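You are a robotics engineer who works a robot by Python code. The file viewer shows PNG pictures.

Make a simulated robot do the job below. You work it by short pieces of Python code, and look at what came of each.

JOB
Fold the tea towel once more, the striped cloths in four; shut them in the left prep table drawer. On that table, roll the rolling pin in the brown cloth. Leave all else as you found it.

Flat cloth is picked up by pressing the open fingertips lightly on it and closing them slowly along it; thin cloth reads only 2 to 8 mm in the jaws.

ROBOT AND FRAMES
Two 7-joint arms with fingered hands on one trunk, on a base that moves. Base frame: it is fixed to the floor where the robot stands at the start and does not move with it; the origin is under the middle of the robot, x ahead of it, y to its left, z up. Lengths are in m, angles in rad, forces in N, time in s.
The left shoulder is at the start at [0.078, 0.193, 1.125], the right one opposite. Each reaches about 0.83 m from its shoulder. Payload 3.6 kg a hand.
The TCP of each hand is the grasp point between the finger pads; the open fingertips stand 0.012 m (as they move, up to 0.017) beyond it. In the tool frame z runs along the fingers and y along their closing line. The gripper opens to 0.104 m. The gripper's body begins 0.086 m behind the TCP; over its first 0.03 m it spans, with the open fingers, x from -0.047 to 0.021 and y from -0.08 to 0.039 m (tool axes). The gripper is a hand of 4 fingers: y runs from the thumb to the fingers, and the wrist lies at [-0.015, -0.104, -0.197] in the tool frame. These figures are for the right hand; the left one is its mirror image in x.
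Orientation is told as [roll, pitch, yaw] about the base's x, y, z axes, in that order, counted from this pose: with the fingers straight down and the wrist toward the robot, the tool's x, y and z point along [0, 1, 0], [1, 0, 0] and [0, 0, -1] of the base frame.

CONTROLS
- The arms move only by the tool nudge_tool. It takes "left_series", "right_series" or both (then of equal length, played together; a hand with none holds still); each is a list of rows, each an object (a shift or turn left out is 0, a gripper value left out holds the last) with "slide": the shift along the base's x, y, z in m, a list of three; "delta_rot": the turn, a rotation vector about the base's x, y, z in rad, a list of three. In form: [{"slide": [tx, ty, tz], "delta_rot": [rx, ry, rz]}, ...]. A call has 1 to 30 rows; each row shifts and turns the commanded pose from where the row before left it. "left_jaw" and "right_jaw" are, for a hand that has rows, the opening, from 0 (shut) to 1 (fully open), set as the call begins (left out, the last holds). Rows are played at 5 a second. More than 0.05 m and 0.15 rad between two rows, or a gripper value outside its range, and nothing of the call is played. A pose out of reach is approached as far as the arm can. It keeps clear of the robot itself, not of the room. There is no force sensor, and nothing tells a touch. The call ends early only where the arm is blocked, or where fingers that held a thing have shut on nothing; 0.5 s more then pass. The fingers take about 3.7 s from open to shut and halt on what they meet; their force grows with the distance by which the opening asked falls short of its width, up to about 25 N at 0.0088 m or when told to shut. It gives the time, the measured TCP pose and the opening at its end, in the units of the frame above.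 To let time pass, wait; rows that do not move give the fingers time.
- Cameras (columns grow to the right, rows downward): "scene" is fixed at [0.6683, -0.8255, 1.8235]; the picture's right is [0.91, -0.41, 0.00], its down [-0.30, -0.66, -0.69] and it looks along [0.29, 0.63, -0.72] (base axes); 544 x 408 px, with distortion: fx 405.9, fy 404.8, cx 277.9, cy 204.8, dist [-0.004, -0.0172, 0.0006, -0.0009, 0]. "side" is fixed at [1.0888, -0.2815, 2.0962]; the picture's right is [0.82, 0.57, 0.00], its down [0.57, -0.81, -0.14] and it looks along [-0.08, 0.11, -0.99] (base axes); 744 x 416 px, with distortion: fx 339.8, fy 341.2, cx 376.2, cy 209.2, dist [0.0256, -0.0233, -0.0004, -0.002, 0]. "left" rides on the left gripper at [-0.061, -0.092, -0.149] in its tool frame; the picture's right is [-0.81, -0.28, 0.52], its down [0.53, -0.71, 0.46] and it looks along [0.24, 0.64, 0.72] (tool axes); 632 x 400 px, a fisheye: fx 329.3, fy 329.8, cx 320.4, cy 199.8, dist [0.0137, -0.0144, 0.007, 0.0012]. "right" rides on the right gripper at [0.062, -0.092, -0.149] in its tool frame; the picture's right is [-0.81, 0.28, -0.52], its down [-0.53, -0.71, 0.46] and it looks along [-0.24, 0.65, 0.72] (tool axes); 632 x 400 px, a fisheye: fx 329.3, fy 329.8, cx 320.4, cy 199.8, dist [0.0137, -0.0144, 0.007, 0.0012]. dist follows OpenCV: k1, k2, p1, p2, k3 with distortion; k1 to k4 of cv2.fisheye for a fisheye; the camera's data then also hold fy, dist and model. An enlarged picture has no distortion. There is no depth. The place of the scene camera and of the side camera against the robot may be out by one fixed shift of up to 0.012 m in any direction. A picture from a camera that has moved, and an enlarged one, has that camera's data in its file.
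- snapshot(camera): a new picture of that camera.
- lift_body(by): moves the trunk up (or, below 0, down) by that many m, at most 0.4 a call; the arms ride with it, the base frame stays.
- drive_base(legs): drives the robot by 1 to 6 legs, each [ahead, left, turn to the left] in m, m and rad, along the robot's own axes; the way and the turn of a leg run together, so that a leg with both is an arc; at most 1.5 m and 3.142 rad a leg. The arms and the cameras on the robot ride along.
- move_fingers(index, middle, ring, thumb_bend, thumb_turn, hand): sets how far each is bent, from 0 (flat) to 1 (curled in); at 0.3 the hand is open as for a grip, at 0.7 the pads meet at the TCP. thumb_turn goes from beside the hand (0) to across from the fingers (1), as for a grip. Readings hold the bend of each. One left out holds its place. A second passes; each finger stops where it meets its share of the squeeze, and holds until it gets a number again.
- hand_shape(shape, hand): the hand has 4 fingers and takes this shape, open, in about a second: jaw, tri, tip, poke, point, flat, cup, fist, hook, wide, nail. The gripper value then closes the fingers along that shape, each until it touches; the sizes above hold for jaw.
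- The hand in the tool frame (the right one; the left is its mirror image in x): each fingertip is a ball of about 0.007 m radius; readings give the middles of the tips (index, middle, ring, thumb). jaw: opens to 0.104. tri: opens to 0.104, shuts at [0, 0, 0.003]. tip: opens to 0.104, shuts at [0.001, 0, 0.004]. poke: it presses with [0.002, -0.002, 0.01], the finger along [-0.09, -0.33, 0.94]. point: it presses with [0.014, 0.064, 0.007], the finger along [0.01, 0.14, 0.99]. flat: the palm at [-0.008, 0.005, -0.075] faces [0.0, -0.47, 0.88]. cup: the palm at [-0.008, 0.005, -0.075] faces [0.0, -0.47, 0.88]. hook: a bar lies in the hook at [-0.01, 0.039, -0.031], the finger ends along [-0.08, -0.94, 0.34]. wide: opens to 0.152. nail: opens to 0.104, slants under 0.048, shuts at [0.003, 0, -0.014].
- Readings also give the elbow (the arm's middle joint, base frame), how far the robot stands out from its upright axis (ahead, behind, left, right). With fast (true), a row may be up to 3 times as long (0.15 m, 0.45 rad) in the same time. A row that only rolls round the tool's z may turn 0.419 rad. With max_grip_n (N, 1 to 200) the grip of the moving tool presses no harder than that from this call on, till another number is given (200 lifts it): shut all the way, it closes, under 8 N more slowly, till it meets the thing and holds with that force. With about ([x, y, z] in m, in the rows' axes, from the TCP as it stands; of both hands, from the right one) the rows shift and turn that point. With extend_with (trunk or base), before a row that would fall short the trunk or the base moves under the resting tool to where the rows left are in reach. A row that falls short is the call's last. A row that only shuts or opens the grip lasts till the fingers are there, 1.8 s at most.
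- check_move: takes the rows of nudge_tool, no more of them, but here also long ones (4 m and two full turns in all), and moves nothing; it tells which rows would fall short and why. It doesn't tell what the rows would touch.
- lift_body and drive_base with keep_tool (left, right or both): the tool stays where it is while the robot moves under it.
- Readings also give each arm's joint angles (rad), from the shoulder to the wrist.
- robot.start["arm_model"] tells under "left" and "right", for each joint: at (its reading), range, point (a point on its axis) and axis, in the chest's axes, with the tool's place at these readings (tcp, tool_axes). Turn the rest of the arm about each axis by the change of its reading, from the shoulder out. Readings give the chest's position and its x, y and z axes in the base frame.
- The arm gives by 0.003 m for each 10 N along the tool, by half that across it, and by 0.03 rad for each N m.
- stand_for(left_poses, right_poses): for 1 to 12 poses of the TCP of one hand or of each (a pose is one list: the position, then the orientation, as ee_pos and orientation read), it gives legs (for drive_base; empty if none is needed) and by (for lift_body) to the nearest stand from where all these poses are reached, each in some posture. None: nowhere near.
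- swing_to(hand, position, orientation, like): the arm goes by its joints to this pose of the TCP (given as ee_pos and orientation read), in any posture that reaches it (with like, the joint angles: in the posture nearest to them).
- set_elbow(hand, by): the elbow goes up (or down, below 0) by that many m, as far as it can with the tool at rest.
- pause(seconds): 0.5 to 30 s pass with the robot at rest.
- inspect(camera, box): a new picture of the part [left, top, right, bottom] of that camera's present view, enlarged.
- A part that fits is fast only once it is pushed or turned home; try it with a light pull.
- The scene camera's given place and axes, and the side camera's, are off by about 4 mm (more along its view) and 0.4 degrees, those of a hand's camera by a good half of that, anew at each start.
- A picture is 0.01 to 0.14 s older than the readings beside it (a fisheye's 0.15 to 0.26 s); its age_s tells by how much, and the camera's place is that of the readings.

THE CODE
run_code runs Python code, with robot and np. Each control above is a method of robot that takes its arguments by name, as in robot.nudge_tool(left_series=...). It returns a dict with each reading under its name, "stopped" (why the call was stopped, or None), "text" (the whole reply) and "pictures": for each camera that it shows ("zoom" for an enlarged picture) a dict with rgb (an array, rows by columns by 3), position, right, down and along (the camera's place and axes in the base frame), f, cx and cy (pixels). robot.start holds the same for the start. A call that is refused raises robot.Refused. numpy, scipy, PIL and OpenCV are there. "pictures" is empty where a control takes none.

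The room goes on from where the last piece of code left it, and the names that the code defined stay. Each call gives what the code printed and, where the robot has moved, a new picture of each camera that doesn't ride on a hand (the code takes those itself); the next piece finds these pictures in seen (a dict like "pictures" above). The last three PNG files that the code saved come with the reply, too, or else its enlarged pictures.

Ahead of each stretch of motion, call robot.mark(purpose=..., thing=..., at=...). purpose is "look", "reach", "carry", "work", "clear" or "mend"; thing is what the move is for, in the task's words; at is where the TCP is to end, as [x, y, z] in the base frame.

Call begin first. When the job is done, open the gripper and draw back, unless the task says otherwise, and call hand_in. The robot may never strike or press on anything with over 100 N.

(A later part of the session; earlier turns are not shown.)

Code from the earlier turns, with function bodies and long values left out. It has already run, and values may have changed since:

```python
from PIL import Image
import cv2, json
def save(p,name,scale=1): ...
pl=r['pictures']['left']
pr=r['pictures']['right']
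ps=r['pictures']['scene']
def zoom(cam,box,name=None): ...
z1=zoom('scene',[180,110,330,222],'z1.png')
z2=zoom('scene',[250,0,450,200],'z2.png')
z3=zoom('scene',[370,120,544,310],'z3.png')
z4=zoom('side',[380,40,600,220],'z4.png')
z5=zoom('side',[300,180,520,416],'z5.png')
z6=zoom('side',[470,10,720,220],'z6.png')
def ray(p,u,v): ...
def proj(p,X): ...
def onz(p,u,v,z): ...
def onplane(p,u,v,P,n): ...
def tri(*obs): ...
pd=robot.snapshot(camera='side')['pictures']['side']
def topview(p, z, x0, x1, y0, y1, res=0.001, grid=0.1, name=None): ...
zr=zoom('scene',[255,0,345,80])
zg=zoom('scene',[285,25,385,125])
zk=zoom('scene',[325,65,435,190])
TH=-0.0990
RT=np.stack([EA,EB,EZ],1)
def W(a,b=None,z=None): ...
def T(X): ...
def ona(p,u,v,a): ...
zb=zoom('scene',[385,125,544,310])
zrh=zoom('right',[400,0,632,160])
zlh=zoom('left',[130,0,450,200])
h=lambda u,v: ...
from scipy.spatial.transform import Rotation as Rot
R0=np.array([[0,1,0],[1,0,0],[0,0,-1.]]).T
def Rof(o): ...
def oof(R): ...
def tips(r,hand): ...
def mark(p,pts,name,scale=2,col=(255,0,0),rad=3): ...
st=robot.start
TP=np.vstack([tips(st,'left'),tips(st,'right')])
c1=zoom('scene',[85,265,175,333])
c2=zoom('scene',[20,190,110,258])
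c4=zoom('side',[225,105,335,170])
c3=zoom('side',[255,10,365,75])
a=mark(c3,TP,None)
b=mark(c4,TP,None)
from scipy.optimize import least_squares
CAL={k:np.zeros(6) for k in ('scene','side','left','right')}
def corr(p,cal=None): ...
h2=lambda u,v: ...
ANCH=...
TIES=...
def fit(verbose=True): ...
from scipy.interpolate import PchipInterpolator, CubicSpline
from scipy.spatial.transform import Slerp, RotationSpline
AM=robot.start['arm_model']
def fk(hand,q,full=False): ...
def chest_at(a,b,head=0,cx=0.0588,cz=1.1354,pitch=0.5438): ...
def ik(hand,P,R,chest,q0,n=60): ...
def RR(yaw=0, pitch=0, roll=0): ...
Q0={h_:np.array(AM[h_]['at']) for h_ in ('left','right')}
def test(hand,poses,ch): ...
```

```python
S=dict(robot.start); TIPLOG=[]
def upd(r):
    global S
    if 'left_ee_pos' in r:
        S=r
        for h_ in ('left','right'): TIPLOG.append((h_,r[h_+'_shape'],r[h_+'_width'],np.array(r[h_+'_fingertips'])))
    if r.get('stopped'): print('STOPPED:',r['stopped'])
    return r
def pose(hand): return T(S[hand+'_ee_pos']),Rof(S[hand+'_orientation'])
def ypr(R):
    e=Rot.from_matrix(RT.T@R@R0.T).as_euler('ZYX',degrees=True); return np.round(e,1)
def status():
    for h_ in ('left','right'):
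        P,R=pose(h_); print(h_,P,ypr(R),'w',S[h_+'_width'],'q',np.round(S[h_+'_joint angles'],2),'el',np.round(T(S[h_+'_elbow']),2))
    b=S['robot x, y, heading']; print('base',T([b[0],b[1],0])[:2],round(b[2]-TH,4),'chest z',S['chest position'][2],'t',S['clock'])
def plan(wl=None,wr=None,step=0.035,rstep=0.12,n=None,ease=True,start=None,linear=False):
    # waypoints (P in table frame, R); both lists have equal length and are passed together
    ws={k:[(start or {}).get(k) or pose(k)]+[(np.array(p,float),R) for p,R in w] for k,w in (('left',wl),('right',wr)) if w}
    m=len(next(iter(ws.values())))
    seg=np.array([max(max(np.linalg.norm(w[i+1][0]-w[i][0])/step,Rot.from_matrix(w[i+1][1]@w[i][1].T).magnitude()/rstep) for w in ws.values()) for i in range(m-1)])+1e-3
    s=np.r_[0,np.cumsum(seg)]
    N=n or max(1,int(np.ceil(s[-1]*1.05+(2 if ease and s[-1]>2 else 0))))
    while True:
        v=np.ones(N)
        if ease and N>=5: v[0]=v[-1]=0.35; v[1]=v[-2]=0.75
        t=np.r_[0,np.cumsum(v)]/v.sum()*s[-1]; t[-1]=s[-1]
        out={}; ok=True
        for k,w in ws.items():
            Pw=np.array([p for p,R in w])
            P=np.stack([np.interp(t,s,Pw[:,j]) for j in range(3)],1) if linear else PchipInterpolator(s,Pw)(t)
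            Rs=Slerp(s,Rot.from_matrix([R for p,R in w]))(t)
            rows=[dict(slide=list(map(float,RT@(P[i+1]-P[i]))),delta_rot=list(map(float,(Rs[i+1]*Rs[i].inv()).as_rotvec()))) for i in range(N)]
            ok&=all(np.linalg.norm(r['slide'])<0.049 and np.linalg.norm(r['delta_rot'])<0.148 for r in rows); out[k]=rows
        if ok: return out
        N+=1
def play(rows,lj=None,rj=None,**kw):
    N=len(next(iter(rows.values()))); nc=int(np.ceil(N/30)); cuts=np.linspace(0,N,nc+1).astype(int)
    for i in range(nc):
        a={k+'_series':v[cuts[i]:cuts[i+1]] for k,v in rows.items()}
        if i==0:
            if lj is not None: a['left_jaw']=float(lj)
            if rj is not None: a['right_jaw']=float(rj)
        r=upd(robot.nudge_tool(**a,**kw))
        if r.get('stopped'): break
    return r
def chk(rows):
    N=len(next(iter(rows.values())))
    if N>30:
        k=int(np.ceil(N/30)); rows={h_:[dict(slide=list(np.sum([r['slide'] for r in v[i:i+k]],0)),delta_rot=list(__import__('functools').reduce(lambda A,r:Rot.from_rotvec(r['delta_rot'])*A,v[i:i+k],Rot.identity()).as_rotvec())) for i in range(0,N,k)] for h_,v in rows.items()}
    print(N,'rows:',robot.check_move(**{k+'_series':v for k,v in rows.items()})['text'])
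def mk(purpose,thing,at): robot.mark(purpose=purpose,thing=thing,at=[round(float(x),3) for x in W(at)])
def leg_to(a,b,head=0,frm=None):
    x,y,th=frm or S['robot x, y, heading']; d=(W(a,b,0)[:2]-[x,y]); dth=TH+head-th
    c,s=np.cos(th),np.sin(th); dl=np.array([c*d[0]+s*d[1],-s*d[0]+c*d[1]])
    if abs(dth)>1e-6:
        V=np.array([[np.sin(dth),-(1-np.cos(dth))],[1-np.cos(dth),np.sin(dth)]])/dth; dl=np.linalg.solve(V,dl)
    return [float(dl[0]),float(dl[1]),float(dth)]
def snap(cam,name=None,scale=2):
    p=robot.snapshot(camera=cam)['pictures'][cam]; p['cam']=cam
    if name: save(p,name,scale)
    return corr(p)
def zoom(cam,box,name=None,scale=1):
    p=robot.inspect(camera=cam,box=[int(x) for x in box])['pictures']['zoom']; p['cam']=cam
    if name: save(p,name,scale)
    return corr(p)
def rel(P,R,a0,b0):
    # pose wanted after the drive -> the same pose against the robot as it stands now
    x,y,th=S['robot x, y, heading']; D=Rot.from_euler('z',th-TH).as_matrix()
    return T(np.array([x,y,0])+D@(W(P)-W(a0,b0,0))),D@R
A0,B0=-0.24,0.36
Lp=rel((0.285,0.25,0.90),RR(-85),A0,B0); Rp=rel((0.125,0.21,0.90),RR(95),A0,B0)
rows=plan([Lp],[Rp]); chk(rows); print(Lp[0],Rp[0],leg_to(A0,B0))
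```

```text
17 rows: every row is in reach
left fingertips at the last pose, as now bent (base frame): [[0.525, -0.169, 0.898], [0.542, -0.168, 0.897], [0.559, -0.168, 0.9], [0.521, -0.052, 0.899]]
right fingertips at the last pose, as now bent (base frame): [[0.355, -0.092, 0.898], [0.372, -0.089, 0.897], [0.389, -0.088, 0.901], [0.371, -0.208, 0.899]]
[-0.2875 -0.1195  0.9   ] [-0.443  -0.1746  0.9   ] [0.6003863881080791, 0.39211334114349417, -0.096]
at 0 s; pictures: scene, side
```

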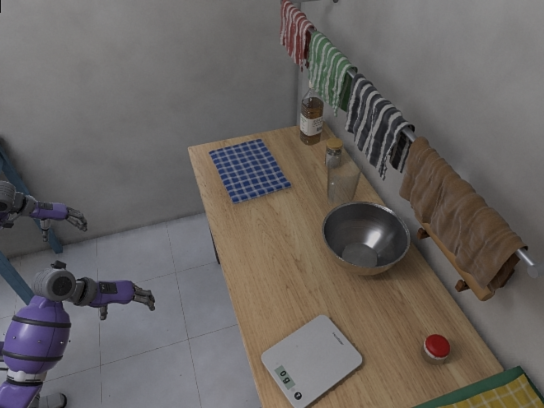

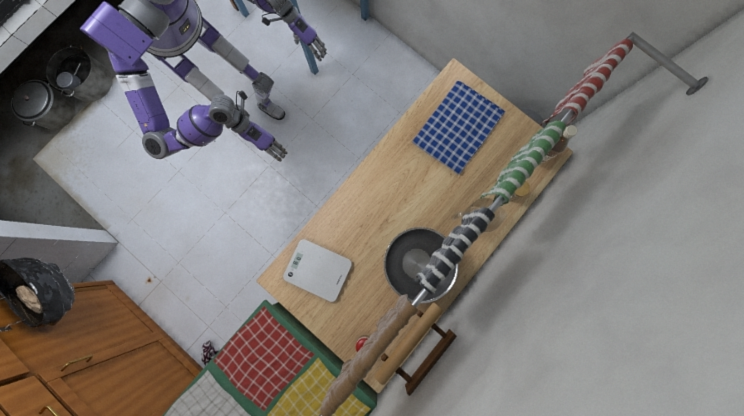

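```python
def mid(A,B,f,dz=0):
    return (A[0]+(B[0]-A[0])*f+np.array([0,0,dz]),Slerp([0,1],Rot.from_matrix([A[1],B[1]]))(f).as_matrix())
mk('reach','tea towel',(0.285,0.25,0.90))
rows=plan([mid(pose('left'),Lp,0.45,0.01),Lp],[mid(pose('right'),Rp,0.6),Rp])
r=play(rows,lj=0.45,rj=0.45); status()
r=upd(robot.drive_base(legs=[leg_to(A0,B0)])); status(); print(S['left_fingertips'],S['right_fingertips'],S['stands out'],S['chest position'],S['chest axes'])
hl=snap('left','l.png'); hr=snap('right','r.png')
```

```text
left [-0.2875 -0.1198  0.8999] [-79.4   0.    0. ] w 0.0471 q [ 1.56  0.06 -0.8   1.4   1.14 -1.5  -0.5 ] el [-0.49  0.16  0.98]
right [-0.4436 -0.175   0.9006] [100.8   0.1  -0.1] w 0.0468 q [ 1.17  1.   -0.53  2.22  1.71 -1.47 -0.68] el [-0.58 -0.49  0.99]
base [-0.8207 -0.0603] 0.096 chest z 1.1354 t 4.1
left [0.2831 0.2434 0.9002] [-84.8   0.    0. ] w 0.0471 q [ 1.56  0.06 -0.8   1.4   1.14 -1.5  -0.5 ] el [0.11 0.54 0.98]
right [0.1231 0.2027 0.9001] [95.3  0.1 -0.1] w 0.0468 q [ 1.17  1.   -0.53  2.22  1.71 -1.47 -0.68] el [-0.04 -0.1   0.99]
base [-0.2456  0.3487] 0.007 chest z 1.1354 t 8.1
[[-0.0063, 0.0313, 0.0043], [0.011, 0.0316, 0.0034], [0.0267, 0.0313, 0.0001], [0.0005, -0.0326, 0.0033]] [[0.0067, 0.0298, 0.0039], [-0.0113, 0.0299, 0.0041], [-0.0269, 0.0315, 0.0006], [0.0, -0.0308, 0.0031]] [0.58, 0.27, 0.26, 0.53] [0.6766, 0.3478, 1.1354] [[0.8522, -0.0799, -0.517], [0.0934, 0.9956, 0.0002], [0.5148, -0.0484, 0.856]]
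at 8 s; pictures: scene, side, l.png, r.png
```

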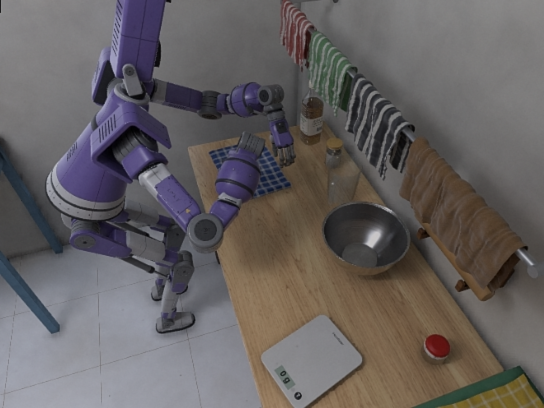

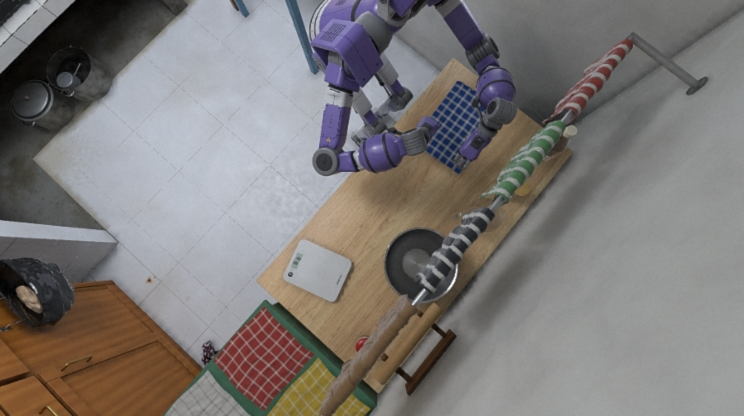

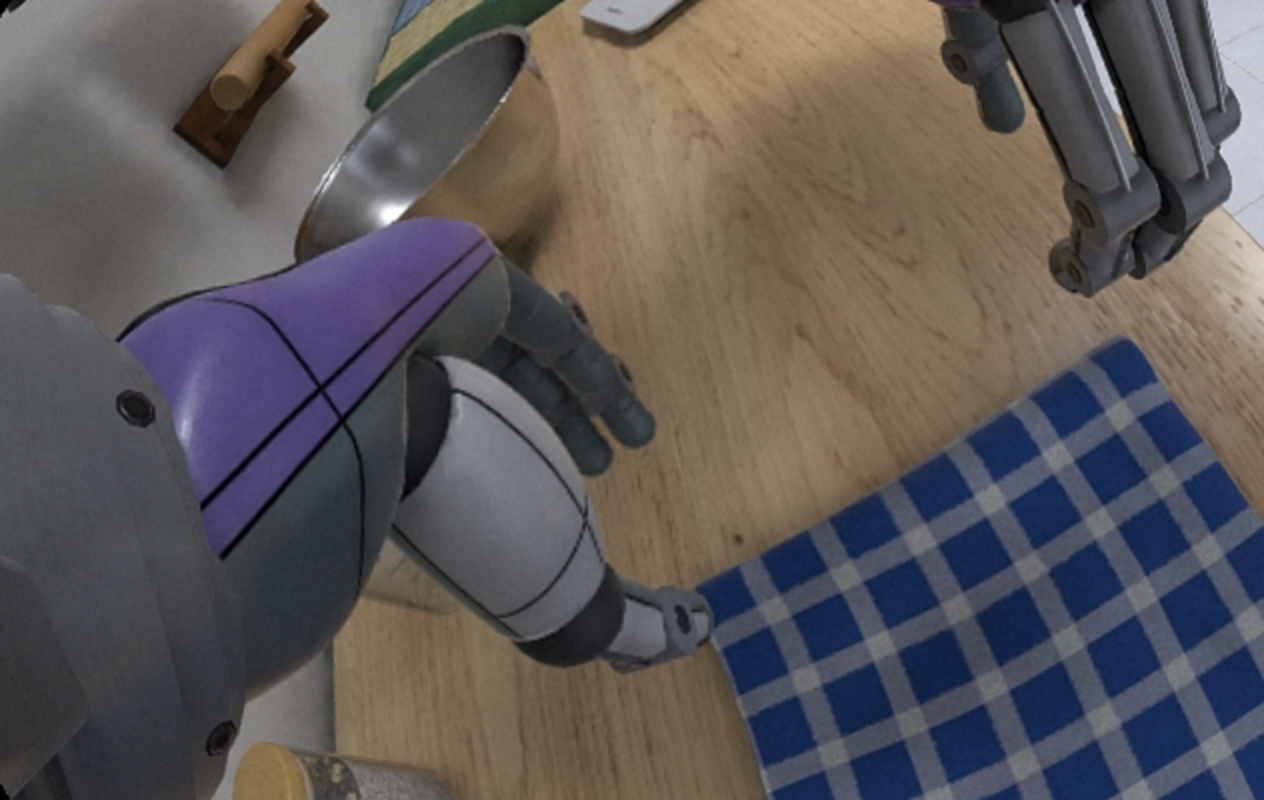

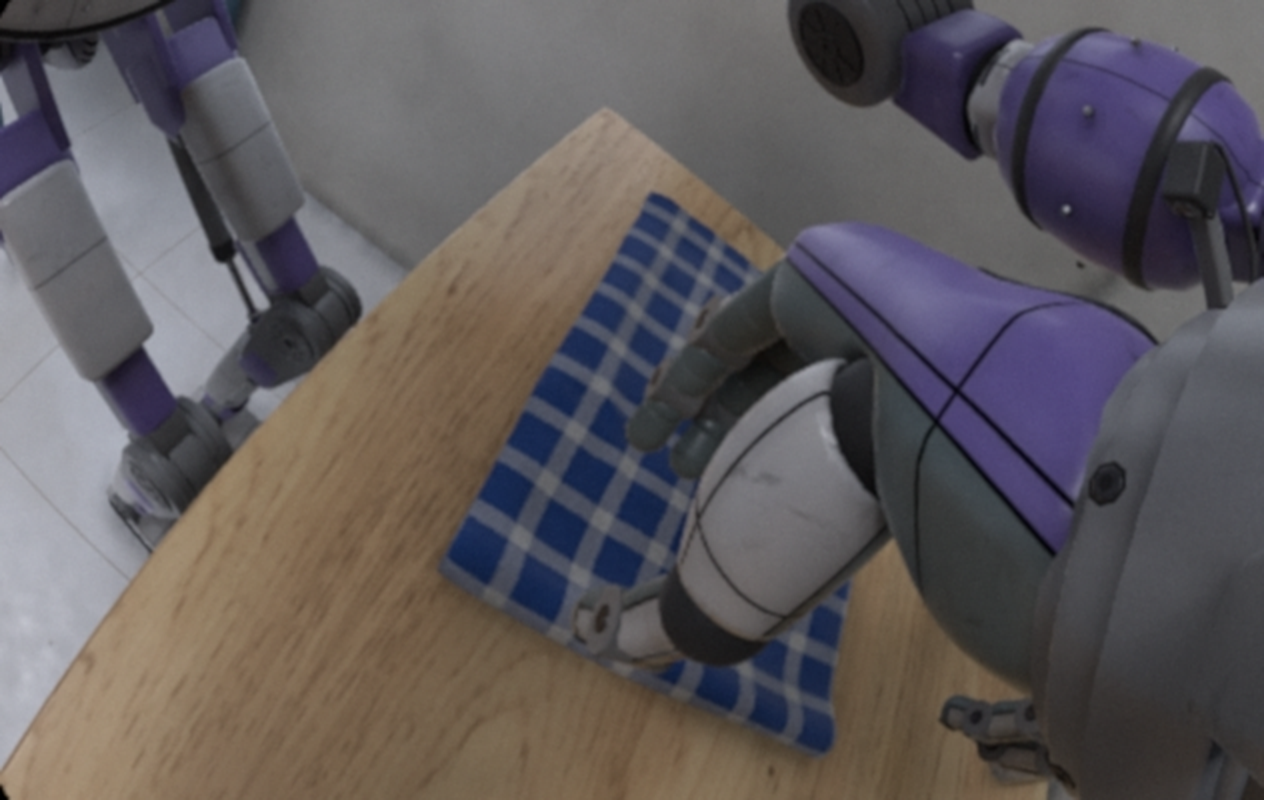

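```python
def top(p,z,a0,a1,b0,b1,res=0.001,grid=0.05,name=None):
    H=int(round((a1-a0)/res)); Wd=int(round((b1-b0)/res))
    A,B=np.meshgrid(a1-(np.arange(H)+.5)*res,b1-(np.arange(Wd)+.5)*res,indexing='ij')
    P=W(np.stack([A.ravel(),B.ravel(),np.full(A.size,z)],1)); uv=proj(p,P).astype(np.float32)
    im=cv2.remap(p['rgb'],uv[:,0].reshape(H,Wd),uv[:,1].reshape(H,Wd),cv2.INTER_CUBIC).copy()
    if grid: im=gridon(im,a0,a1,b0,b1,res,grid)
    if name: Image.fromarray(im).save(name)
    return im
def gridon(im,a0,a1,b0,b1,res,grid):
    H,Wd=im.shape[:2]; ov=im.copy(); xs=np.arange(np.ceil(a0/grid-1e-9)*grid,a1,grid); ys=np.arange(np.ceil(b0/grid-1e-9)*grid,b1,grid)
    for x in xs: r=int((a1-x)/res); cv2.line(ov,(0,r),(Wd,r),(255,255,0),1)
    for y in ys: c=int((b1-y)/res); cv2.line(ov,(c,0),(c,H),(255,255,0),1)
    im=cv2.addWeighted(im,0.65,ov,0.35,0)
    for x in xs: cv2.putText(im,'%.2f'%x,(2,int((a1-x)/res)-2),0,0.4,(255,255,255),1)
    for y in ys: cv2.putText(im,'%.2f'%y,(int((b1-y)/res)+2,12),0,0.4,(255,255,255),1)
    return im
def hp(im,s=6):
    g=cv2.cvtColor(im,cv2.COLOR_RGB2GRAY).astype(np.float32); return cv2.GaussianBlur(g,(0,0),1.2)-cv2.GaussianBlur(g,(0,0),s)
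def shift(p,q,z,box,res=0.0005,m=0.012):
    a0,a1,b0,b1=box
    A=hp(top(p,z,a0,a1,b0,b1,res,0)); B=hp(top(q,z,a0-m,a1+m,b0-m,b1+m,res,0))
    c=cv2.matchTemplate(B,A,cv2.TM_CCOEFF_NORMED); _,mx,_,loc=cv2.minMaxLoc(c); k=m/res
    return np.array([-(loc[1]-k)*res,-(loc[0]-k)*res]),mx
def height(p,q,z,box):
    d,mx=shift(p,q,z,box); c=np.array([(box[0]+box[1])/2,(box[2]+box[3])/2,z])
    u=proj(p,W(c))[0]; v=proj(q,W(c+np.r_[d,0]))[0]; X,e=tri((p,*u),(q,*v)); return T(X),e,round(mx,2),[(p,tuple(u)),(q,tuple(v))]
wl=zoom('left',[300,40,560,300]); wr=zoom('right',[150,170,480,400]); 
for box in [(0.12,0.2,0.12,0.19),(0.2,0.28,0.15,0.2),(0.27,0.33,0.17,0.21),(0.03,0.09,0.17,0.25),(0.11,0.16,0.25,0.3)]:
    print(box,height(hl,hr,0.772,box)[:3],height(wl,wr,0.772,box)[:3])
a=top(hl,0.775,0.0,0.4,0.1,0.6,0.0007); b=top(hr,0.775,0.0,0.4,0.1,0.6,0.0007); c=top(corr(z4),0.775,0.0,0.4,0.1,0.6,0.0007); d=top(corr(z1),0.775,0.0,0.4,0.1,0.6,0.0007)
Image.fromarray(np.vstack([np.hstack([a,b]),np.hstack([c,d])])).save('t1.png')
```

```text
(0.12, 0.2, 0.12, 0.19) (array([0.1606, 0.1591, 0.7778]), [0.0006, 0.0006], 0.24) (array([0.1611, 0.1581, 0.7771]), [0.0002, 0.0002], 0.9)
(0.2, 0.28, 0.15, 0.2) (array([0.2375, 0.1819, 0.7822]), [0.0018, 0.0018], 0.13) (array([0.2396, 0.1777, 0.7771]), [0.0002, 0.0002], 0.9)
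(0.27, 0.33, 0.17, 0.21) (array([0.2977, 0.1934, 0.7782]), [0.0004, 0.0004], 0.13) (array([0.2986, 0.1924, 0.7773]), [0.0004, 0.0004], 0.82)
(0.03, 0.09, 0.17, 0.25) (array([0.0629, 0.2126, 0.7777]), [0.0003, 0.0003], 0.29) (array([0.0621, 0.2104, 0.774 ]), [0.0011, 0.0011], 0.11)
(0.11, 0.16, 0.25, 0.3) (array([0.1379, 0.2774, 0.7834]), [0.0003, 0.0003], 0.82) (array([0.1381, 0.2771, 0.7829]), [0.0001, 0.0001], 0.54)
at 8 s; pictures: t1.png
```

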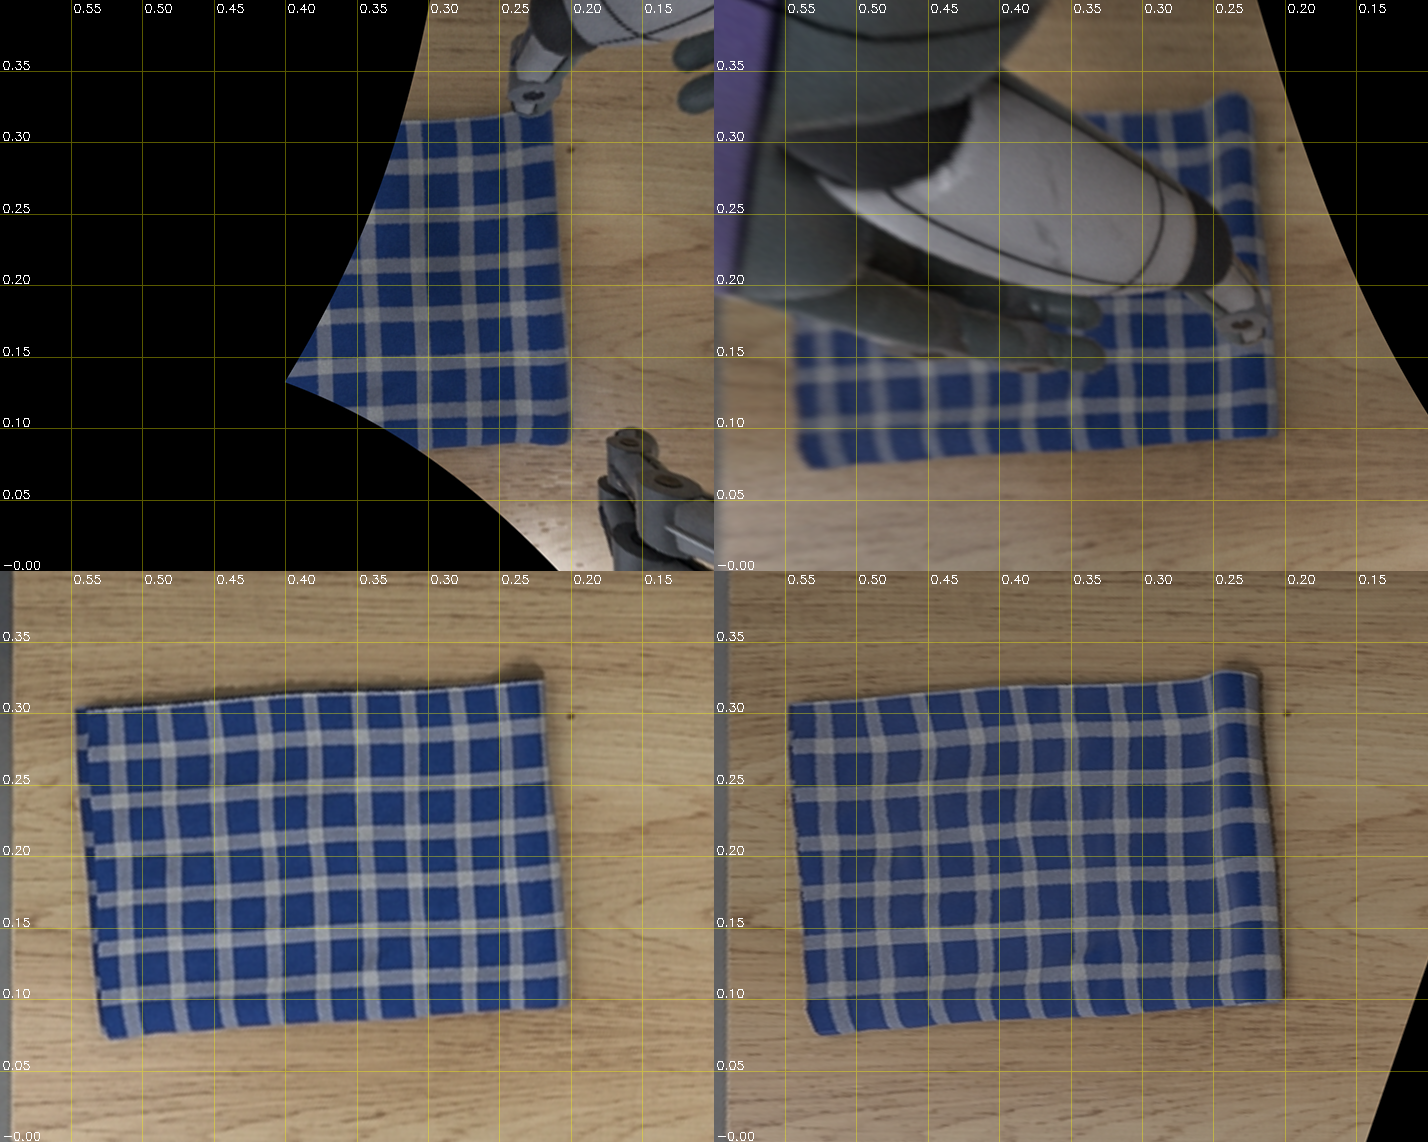

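```python
ZT=0.777
def frame(o,ang):
    c,s=np.cos(np.radians(ang)),np.sin(np.radians(ang))
    return lambda u,v,z: np.array([o[0]+u*c-v*s,o[1]+u*s+v*c,z])
TW=frame((0.095,0.205),4.0)
mk('reach','tea towel',TW(0.193,0,0.79))
rows=plan([(TW(0.193,0.0,0.83),RR(-86,3)),(TW(0.193,0.0,0.7935),RR(-86,3))],[(TW(0.030,0.0,0.83),RR(94,-4)),(TW(0.030,0.0,0.7935),RR(94,-4))],step=0.02)
r=play(rows); status(); print(T(tips(S,'left')),T(tips(S,'right')))
wl=zoom('left',[230,130,430,330]); wr=zoom('right',[200,130,400,330])
Image.fromarray(np.hstack([wl['rgb'],wr['rgb']])).save('z1.png')
```

```text
left [0.2884 0.2191 0.7933] [-85.9   3.   -0.1] w 0.0471 q [ 1.47 -0.03 -0.9   1.17  1.04 -1.33 -0.66] el [0.09 0.51 0.95]
right [0.1257 0.2077 0.7929] [94.2 -4.   0. ] w 0.0468 q [ 0.9   0.98 -0.59  2.09  1.57 -1.25 -0.93] el [-0.07 -0.09  0.96]
base [-0.2452  0.349 ] 0.007 chest z 1.1354 t 10.2
[[0.2843 0.1877 0.7874]
 [0.3015 0.1886 0.7882]
 [0.3172 0.1898 0.7915]
 [0.2865 0.2518 0.7917]] [[0.1168 0.2372 0.7911]
 [0.1348 0.2386 0.7909]
 [0.1502 0.2411 0.7945]
 [0.1279 0.1773 0.7877]]
at 10 s; pictures: scene, side, z1.png
```

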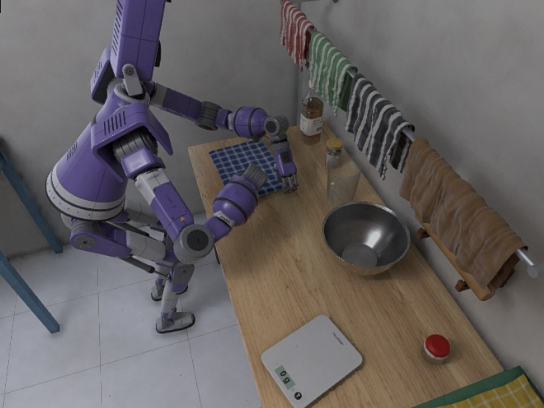

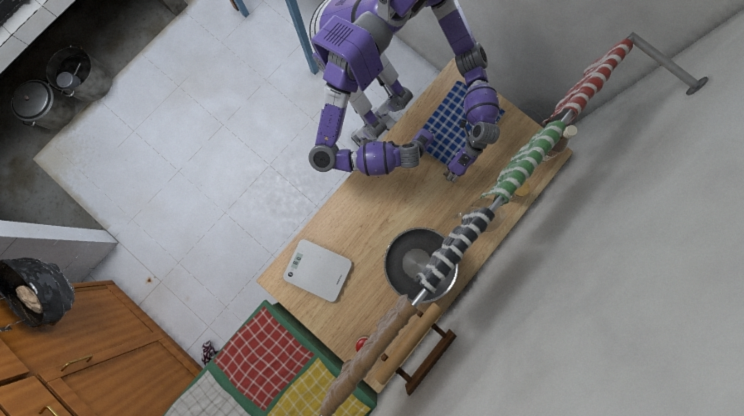

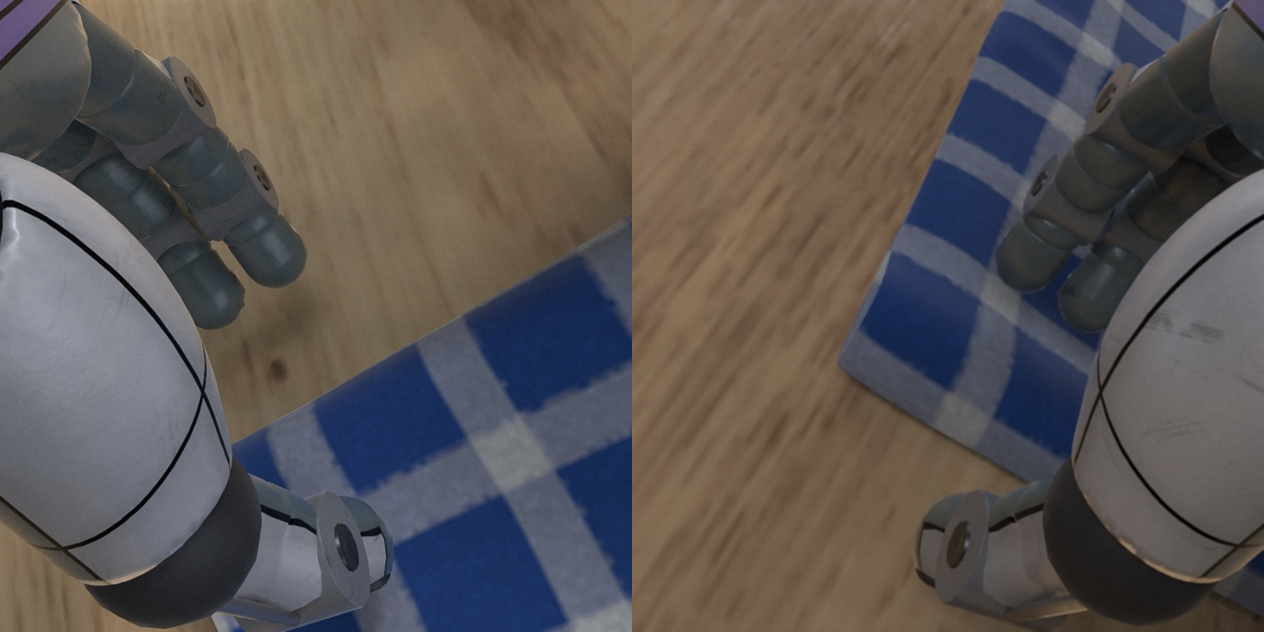

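```python
hl2=snap('left'); hr2=snap('right')
wl0=None
for box in [(0.22,0.29,0.17,0.205),(0.16,0.24,0.13,0.19)]:
    print(height(wl,hl,0.777,box)[:3],height(hl2,hl,0.777,box)[:3],height(wl,corr(z4),0.777,box)[:3])
for box in [(0.05,0.09,0.17,0.23),(0.06,0.11,0.15,0.195)]:
    print(height(wr,hr,0.777,box)[:3],height(hr2,hr,0.777,box)[:3],height(wr,hl,0.777,box)[:3])
print(height(hl2,hr2,0.777,(0.14,0.2,0.13,0.19))[:3])
```

```text
(array([0.257 , 0.1783, 0.7636]), [0.001, 0.001], 0.3) (array([0.2551, 0.1838, 0.7721]), [0.001, 0.001], 0.51) (array([0.2566, 0.1837, 0.7712]), [0.0003, 0.0003], 0.36)
(array([0.1984, 0.152 , 0.7669]), [0.0005, 0.0005], 0.13) (array([0.1979, 0.1492, 0.7634]), [0.0006, 0.0006], 0.82) (array([0.2002, 0.1575, 0.7739]), [0.0006, 0.0006], 0.14)
(array([0.0689, 0.2035, 0.7713]), [0.001, 0.001], 0.37) (array([0.069 , 0.2023, 0.7732]), [0.001, 0.001], 0.88) (array([0.0687, 0.2018, 0.7754]), [0.0015, 0.0015], 0.33)
(array([0.084 , 0.173 , 0.7763]), [0.001, 0.001], 0.23) (array([0.0843, 0.1732, 0.7758]), [0.0008, 0.0008], 0.91) (array([0.086 , 0.1713, 0.7783]), [0.0012, 0.0012], 0.16)
(array([0.1691, 0.1589, 0.7752]), [0.0005, 0.0005], 0.18)
at 10 s; pictures: none, as the robot has not moved
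```

```python
def rows_(d,n,rot=(0,0,0)): return [dict(slide=list(map(float,RT@np.array(d,float)/n)),delta_rot=list(map(float,RT@np.array(rot,float)/n))) for _ in range(n)]
r=play({'left':rows_((0,0,-0.0048),2),'right':rows_((0,0,-0.0044),2)}); status(); print(T(tips(S,'left')),T(tips(S,'right')),S['left_fingertips'],S['right_fingertips'])
wl=zoom('left',[230,130,430,330]); wr=zoom('right',[200,130,400,330])
Image.fromarray(np.hstack([wl['rgb'],wr['rgb']])).save('z1.png')
```

```text
left [0.2882 0.2193 0.7884] [-85.9   3.   -0.1] w 0.0471 q [ 1.46 -0.03 -0.9   1.16  1.04 -1.32 -0.67] el [0.09 0.51 0.95]
right [0.1259 0.2077 0.7887] [94.2 -4.   0. ] w 0.0468 q [ 0.9   0.98 -0.59  2.09  1.57 -1.25 -0.94] el [-0.08 -0.09  0.96]
base [-0.2452  0.349 ] 0.007 chest z 1.1354 t 11.1
[[0.2841 0.1879 0.7825]
 [0.3014 0.1887 0.7833]
 [0.3171 0.19   0.7866]
 [0.2864 0.2519 0.7868]] [[0.117  0.2371 0.7869]
 [0.135  0.2385 0.7867]
 [0.1504 0.241  0.7903]
 [0.1281 0.1772 0.7835]] [[-0.0063, 0.0313, 0.0043], [0.011, 0.0316, 0.0034], [0.0267, 0.0313, 0.0001], [0.0005, -0.0326, 0.0033]] [[0.0067, 0.0298, 0.0039], [-0.0113, 0.0299, 0.0041], [-0.0269, 0.0315, 0.0006], [0.0, -0.0308, 0.0031]]
at 11 s; pictures: scene, side, z1.png
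```

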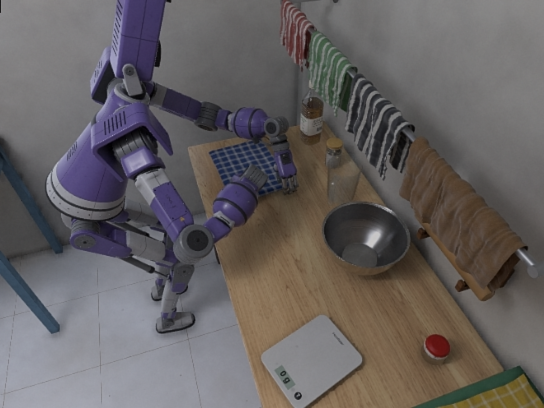

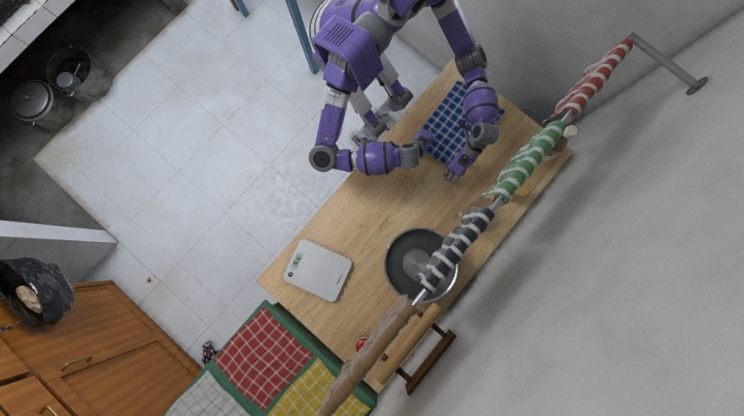

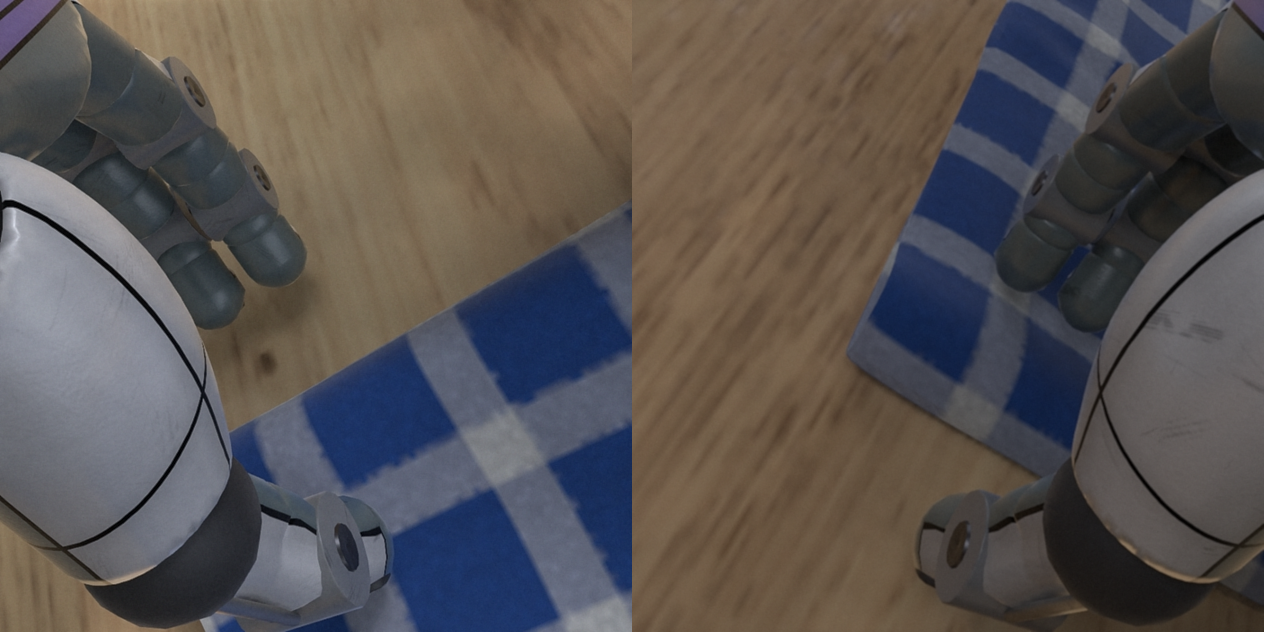

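```python
r=play({'left':rows_((0,0,-0.0025),1),'right':rows_((0,0,-0.0030),1)}); status(); print(T(tips(S,'left')),T(tips(S,'right')),S['left_fingertips'],S['right_fingertips'])
```

```text
left [0.2883 0.2193 0.7863] [-85.9   3.   -0.1] w 0.0471 q [ 1.46 -0.03 -0.9   1.15  1.04 -1.32 -0.67] el [0.09 0.51 0.95]
right [0.126  0.2077 0.7862] [94.2 -4.   0. ] w 0.0468 q [ 0.89  0.97 -0.6   2.08  1.56 -1.24 -0.94] el [-0.08 -0.09  0.96]
base [-0.2452  0.349 ] 0.007 chest z 1.1354 t 11.6
[[0.2842 0.1879 0.7804]
 [0.3015 0.1887 0.7812]
 [0.3172 0.19   0.7845]
 [0.2865 0.252  0.7847]] [[0.1171 0.2371 0.7844]
 [0.1351 0.2385 0.7842]
 [0.1505 0.241  0.7878]
 [0.1282 0.1772 0.781 ]] [[-0.0063, 0.0313, 0.0043], [0.011, 0.0316, 0.0034], [0.0267, 0.0313, 0.0001], [0.0005, -0.0326, 0.0033]] [[0.0067, 0.0298, 0.0039], [-0.0113, 0.0299, 0.0041], [-0.0269, 0.0315, 0.0006], [0.0, -0.0308, 0.0031]]
at 12 s; pictures: scene, side
```

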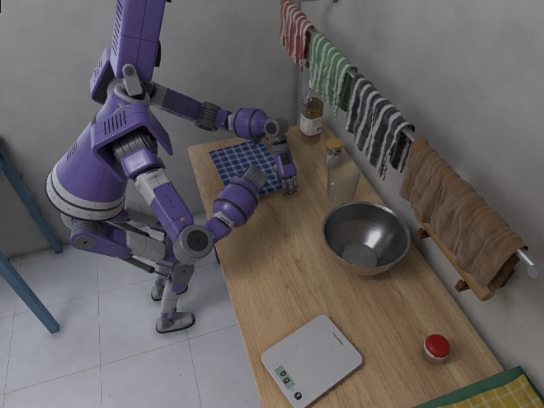

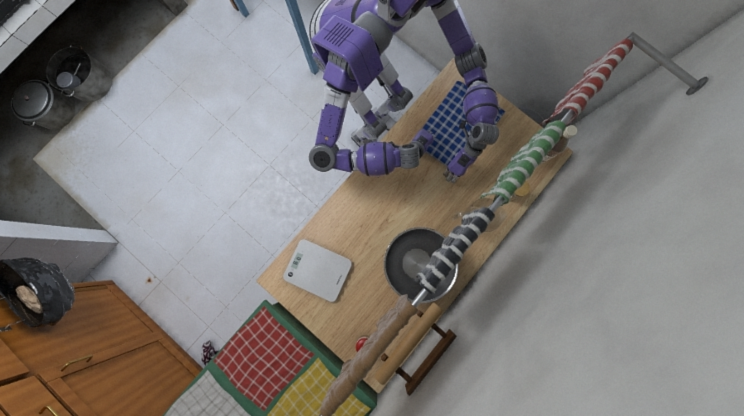

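```python
TPn=np.vstack([tips(S,'left'),tips(S,'right')])
u=proj(corr(ps),TPn); print(u.mean(0)); u2=proj(corr(pd),TPn); print(u2.mean(0))
c5=zoom('scene',[235,150,325,218]); c6=zoom('side',[390,110,514,180])
mark(c5,TPn,'z1.png'); mark(c6,TPn,'z2.png',scale=1.6)
wl=zoom('left',[270,170,380,280]); wr=zoom('right',[260,170,370,280])
Image.fromarray(np.hstack([mark(wl,TPn[:4],None,1),mark(wr,TPn[4:],None,1)])).save('z3.png')
```

```text
[263.3301 193.2096]
[436.9291 157.8886]
at 12 s; pictures: z1.png, z2.png, z3.png
```

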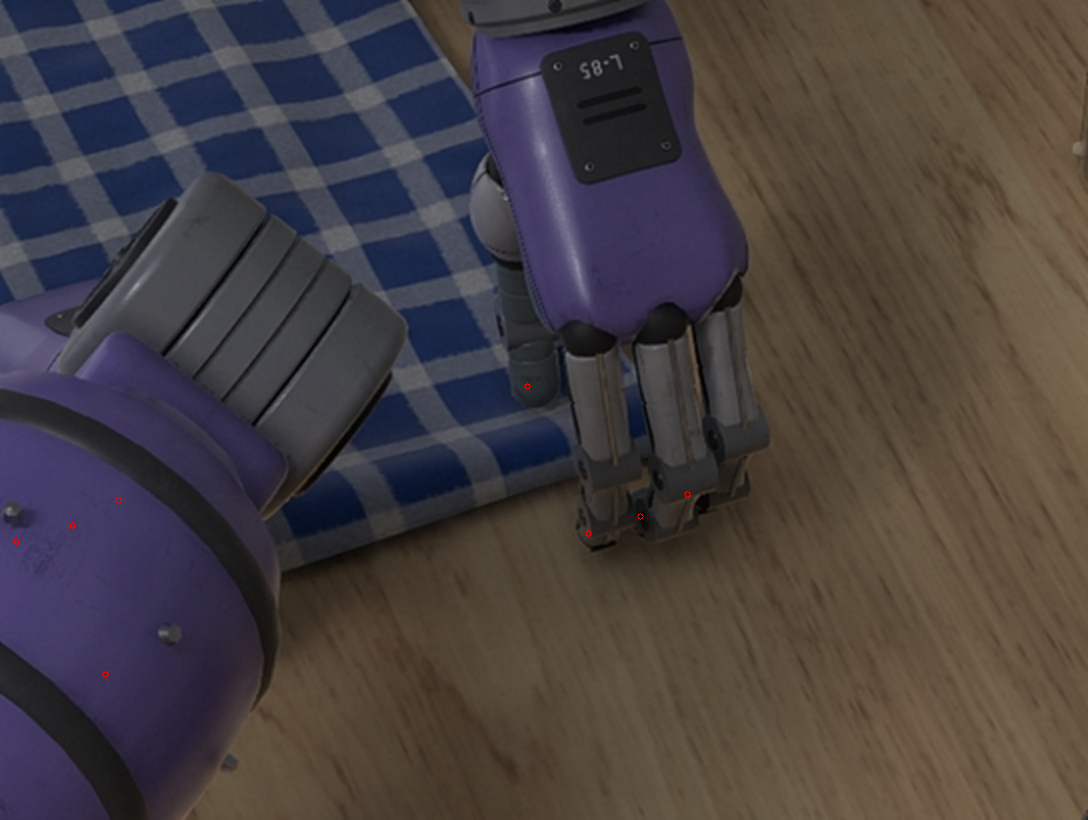

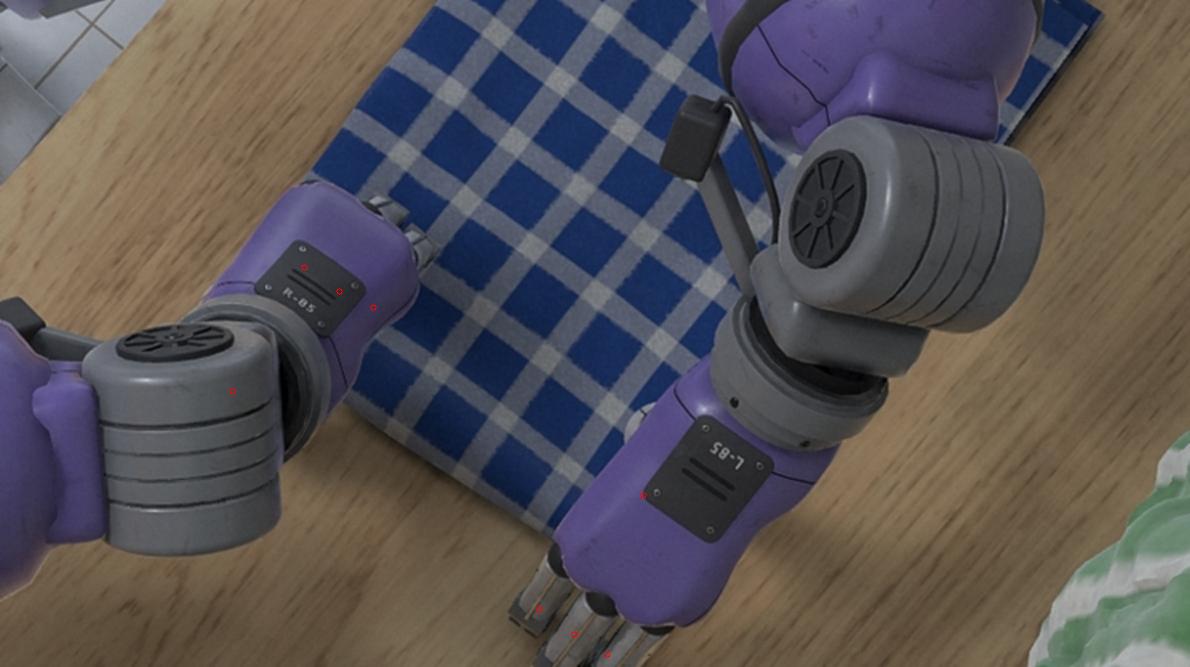

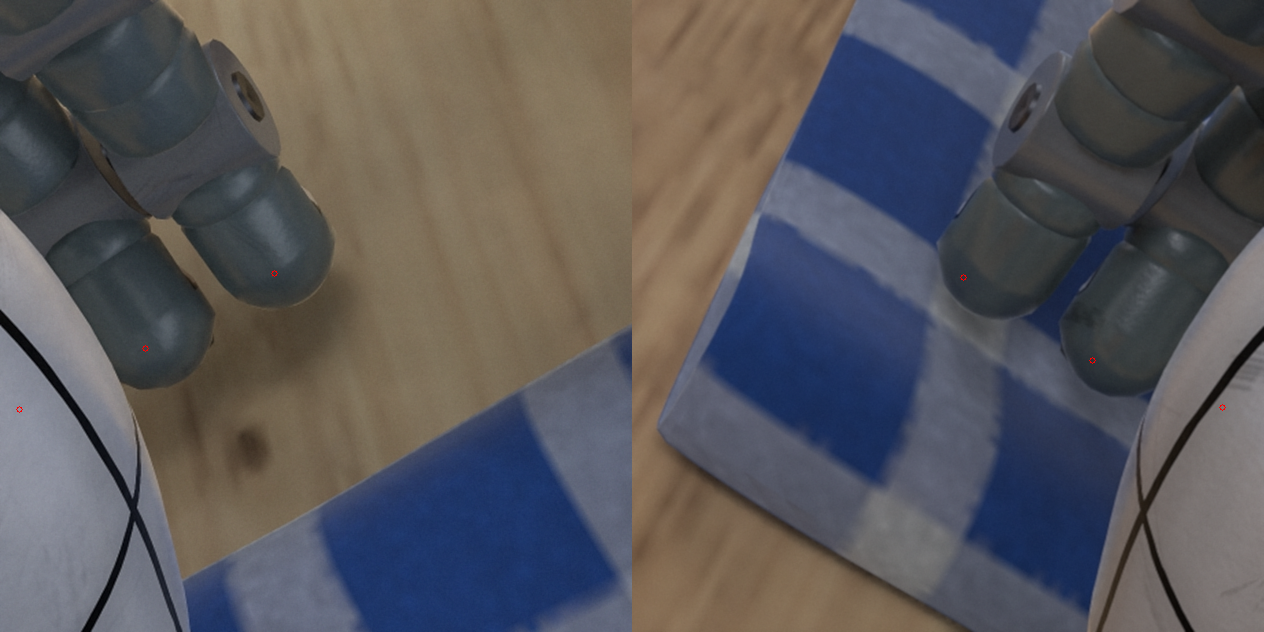

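```python
ANCH+=[(wl,(274,251),TPn[0]),(wl,(155,330),TPn[1]),(wr,(366,259),TPn[4]),(wr,(488,337),TPn[5]),(c5,h2(533,383),TPn[3])]
wl=zoom('left',[300,40,560,300]); wr=zoom('right',[100,120,380,400])
def valid(p,z,box):
    a0,a1,b0,b1=box; uv=proj(p,W(np.array([[a,b,z] for a in (a0-.01,a1+.01) for b in (b0-.01,b1+.01)]))); H,Wd=p['rgb'].shape[:2]
    return (uv[:,0]>0).all() and (uv[:,0]<Wd).all() and (uv[:,1]>0).all() and (uv[:,1]<H).all()
def sub(p,q,z,box,res=0.0005,m=0.008):
    a0,a1,b0,b1=box
    f=lambda im:(lambda g:cv2.GaussianBlur(g,(0,0),2.5)-cv2.GaussianBlur(g,(0,0),10))(cv2.cvtColor(im,cv2.COLOR_RGB2GRAY).astype(np.float32))
    A=f(top(p,z,a0,a1,b0,b1,res,0)); B=f(top(q,z,a0-m,a1+m,b0-m,b1+m,res,0))
    c=cv2.matchTemplate(B,A,cv2.TM_CCOEFF_NORMED); _,mx,_,loc=cv2.minMaxLoc(c); k=m/res
    if min(loc)==0 or max(loc)>=2*k: mx=0
    return np.array([-(loc[1]-k)*res,-(loc[0]-k)*res]),mx
views=dict(wl=wl,wr=wr,hl=hl,hr=hr,z4=z4,z1=z1,c5=c5,c6=c6,hl2=hl2,hr2=hr2)
views={k:corr(v) for k,v in views.items()}
WOOD=[]
boxes=[(a,a+.06,b,b+.045) for a in (0.015,0.09,0.16,0.22,0.27,0.34) for b in (0.02,0.09,0.15)]+[(0.012,0.07,b,b+.05) for b in (0.2,0.26,0.33)]
names=list(views)
for box in boxes:
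    c=np.array([(box[0]+box[1])/2,(box[2]+box[3])/2,0.773]); out=[]
    for i,k in enumerate(names):
        for l in names[i+1:]:
            p,q=views[k],views[l]
            if p['cam']==q['cam'] or not(valid(p,0.773,box) and valid(q,0.773,box)): continue
            d,mx=sub(p,q,0.773,box)
            if mx>0.72: WOOD.append([(p,tuple(proj(p,W(c))[0])),(q,tuple(proj(q,W(c+np.r_[d,0]))[0]))]); out.append(k+l)
    print(np.round(c,2),out)
def fit2():
    names=list(CAL)
    def res(x):
        cal={k:x[6*i:6*i+6] for i,k in enumerate(names)}; Sx=x[24:27]; out=[Sx/0.007]; cache={}
        def cc(p):
            if id(p) not in cache: cache[id(p)]=corr(p,cal)
            return cache[id(p)]
        for k,p in (('scene',ps),('side',pd)):
            A=np.stack([p['right'],p['down'],p['along']],1)
            out+= [(cal[k][:3]-A.T@Sx)/np.array([.003,.003,.005]),cal[k][3:]/0.005]
        for k in ('left','right'): out+=[cal[k][:3]/0.002,cal[k][3:]/0.004]
        for p,uv,X in ANCH:
            o,d=ray(cc(p),*uv); out.append(((X-o)-d*((X-o)@d))/0.0012)
        for t in TIES:
            q=[(cc(p),*uv) for p,uv in t]; X,_=tri(*q)
            for pp,u,v in q:
                o,d=ray(pp,u,v); out.append(((X-o)-d*((X-o)@d))/0.0012)
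        for (p,u),(q,v) in WOOD: out.append((onz(cc(p),*u,0.773+x[27])-onz(cc(q),*v,0.773+x[27]))[:2]/0.0015)
        return np.concatenate(out)
    s=least_squares(res,np.zeros(28),loss='soft_l1',x_scale=0.003)
    for i,k in enumerate(names): CAL[k]=s.x[6*i:6*i+6]
    print(CAL,'table',0.773+s.x[27],s.cost,len(WOOD)); return s
s_=fit2()
```

```text
[0.04 0.04 0.77] []
[0.04 0.11 0.77] []
[0.04 0.17 0.77] ['hrz4', 'z4hr2']
[0.12 0.04 0.77] ['hlz4']
[0.12 0.11 0.77] ['hlz4']
[0.12 0.17 0.77] ['hrz4', 'hrz1', 'z4z1']
[0.19 0.04 0.77] ['hlz4', 'z4hl2']
[0.19 0.11 0.77] ['wlz4', 'hlz4', 'z4hl2']
[0.19 0.17 0.77] ['hlz4', 'hlz1', 'z4z1', 'z4hl2', 'z1hl2']
[0.25 0.04 0.77] ['hlz4', 'z4hl2']
[0.25 0.11 0.77] ['hlz4', 'hlz1', 'z4z1', 'z4hl2', 'z1hl2']
[0.25 0.17 0.77] ['wlz4', 'wlz1', 'wlc5', 'hlz4', 'hlz1', 'z4z1', 'z4c5', 'z4hl2', 'z1hl2', 'c5hl2']
[0.3  0.04 0.77] ['hlz4']
[0.3  0.11 0.77] ['z4z1', 'z4c5']
[0.3  0.17 0.77] ['hlz4', 'hlz1', 'z4z1']
[0.37 0.04 0.77] []
[0.37 0.11 0.77] ['z4z1']
[0.37 0.17 0.77] ['z4z1', 'z4c5']
[0.04 0.22 0.77] ['hrz4', 'hrz1', 'hrc6', 'z4z1', 'z4hr2', 'z1c6', 'z1hr2', 'c6hr2']
[0.04 0.29 0.77] ['hrz4', 'hrz1', 'z4z1', 'z4hr2', 'z1hr2']
[0.04 0.36 0.77] ['hrz4', 'hrz1', 'z4z1', 'z4hr2', 'z1hr2']
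{'scene': array([ 0.0005,  0.0007,  0.0031,  0.0036, -0.0042,  0.003 ]), 'side': array([-0.0054, -0.0118, -0.0019, -0.0053, -0.0008,  0.0041]), 'left': array([ 0.0001,  0.001 ,  0.0005, -0.0093,  0.0007,  0.0019]), 'right': array([-0.0022,  0.0023, -0.0003, -0.0023,  0.0018, -0.0025])} table 0.7708250323420476 47.657340257830995 61
at 12 s; pictures: 050_zoom.png, 051_zoom.png
```

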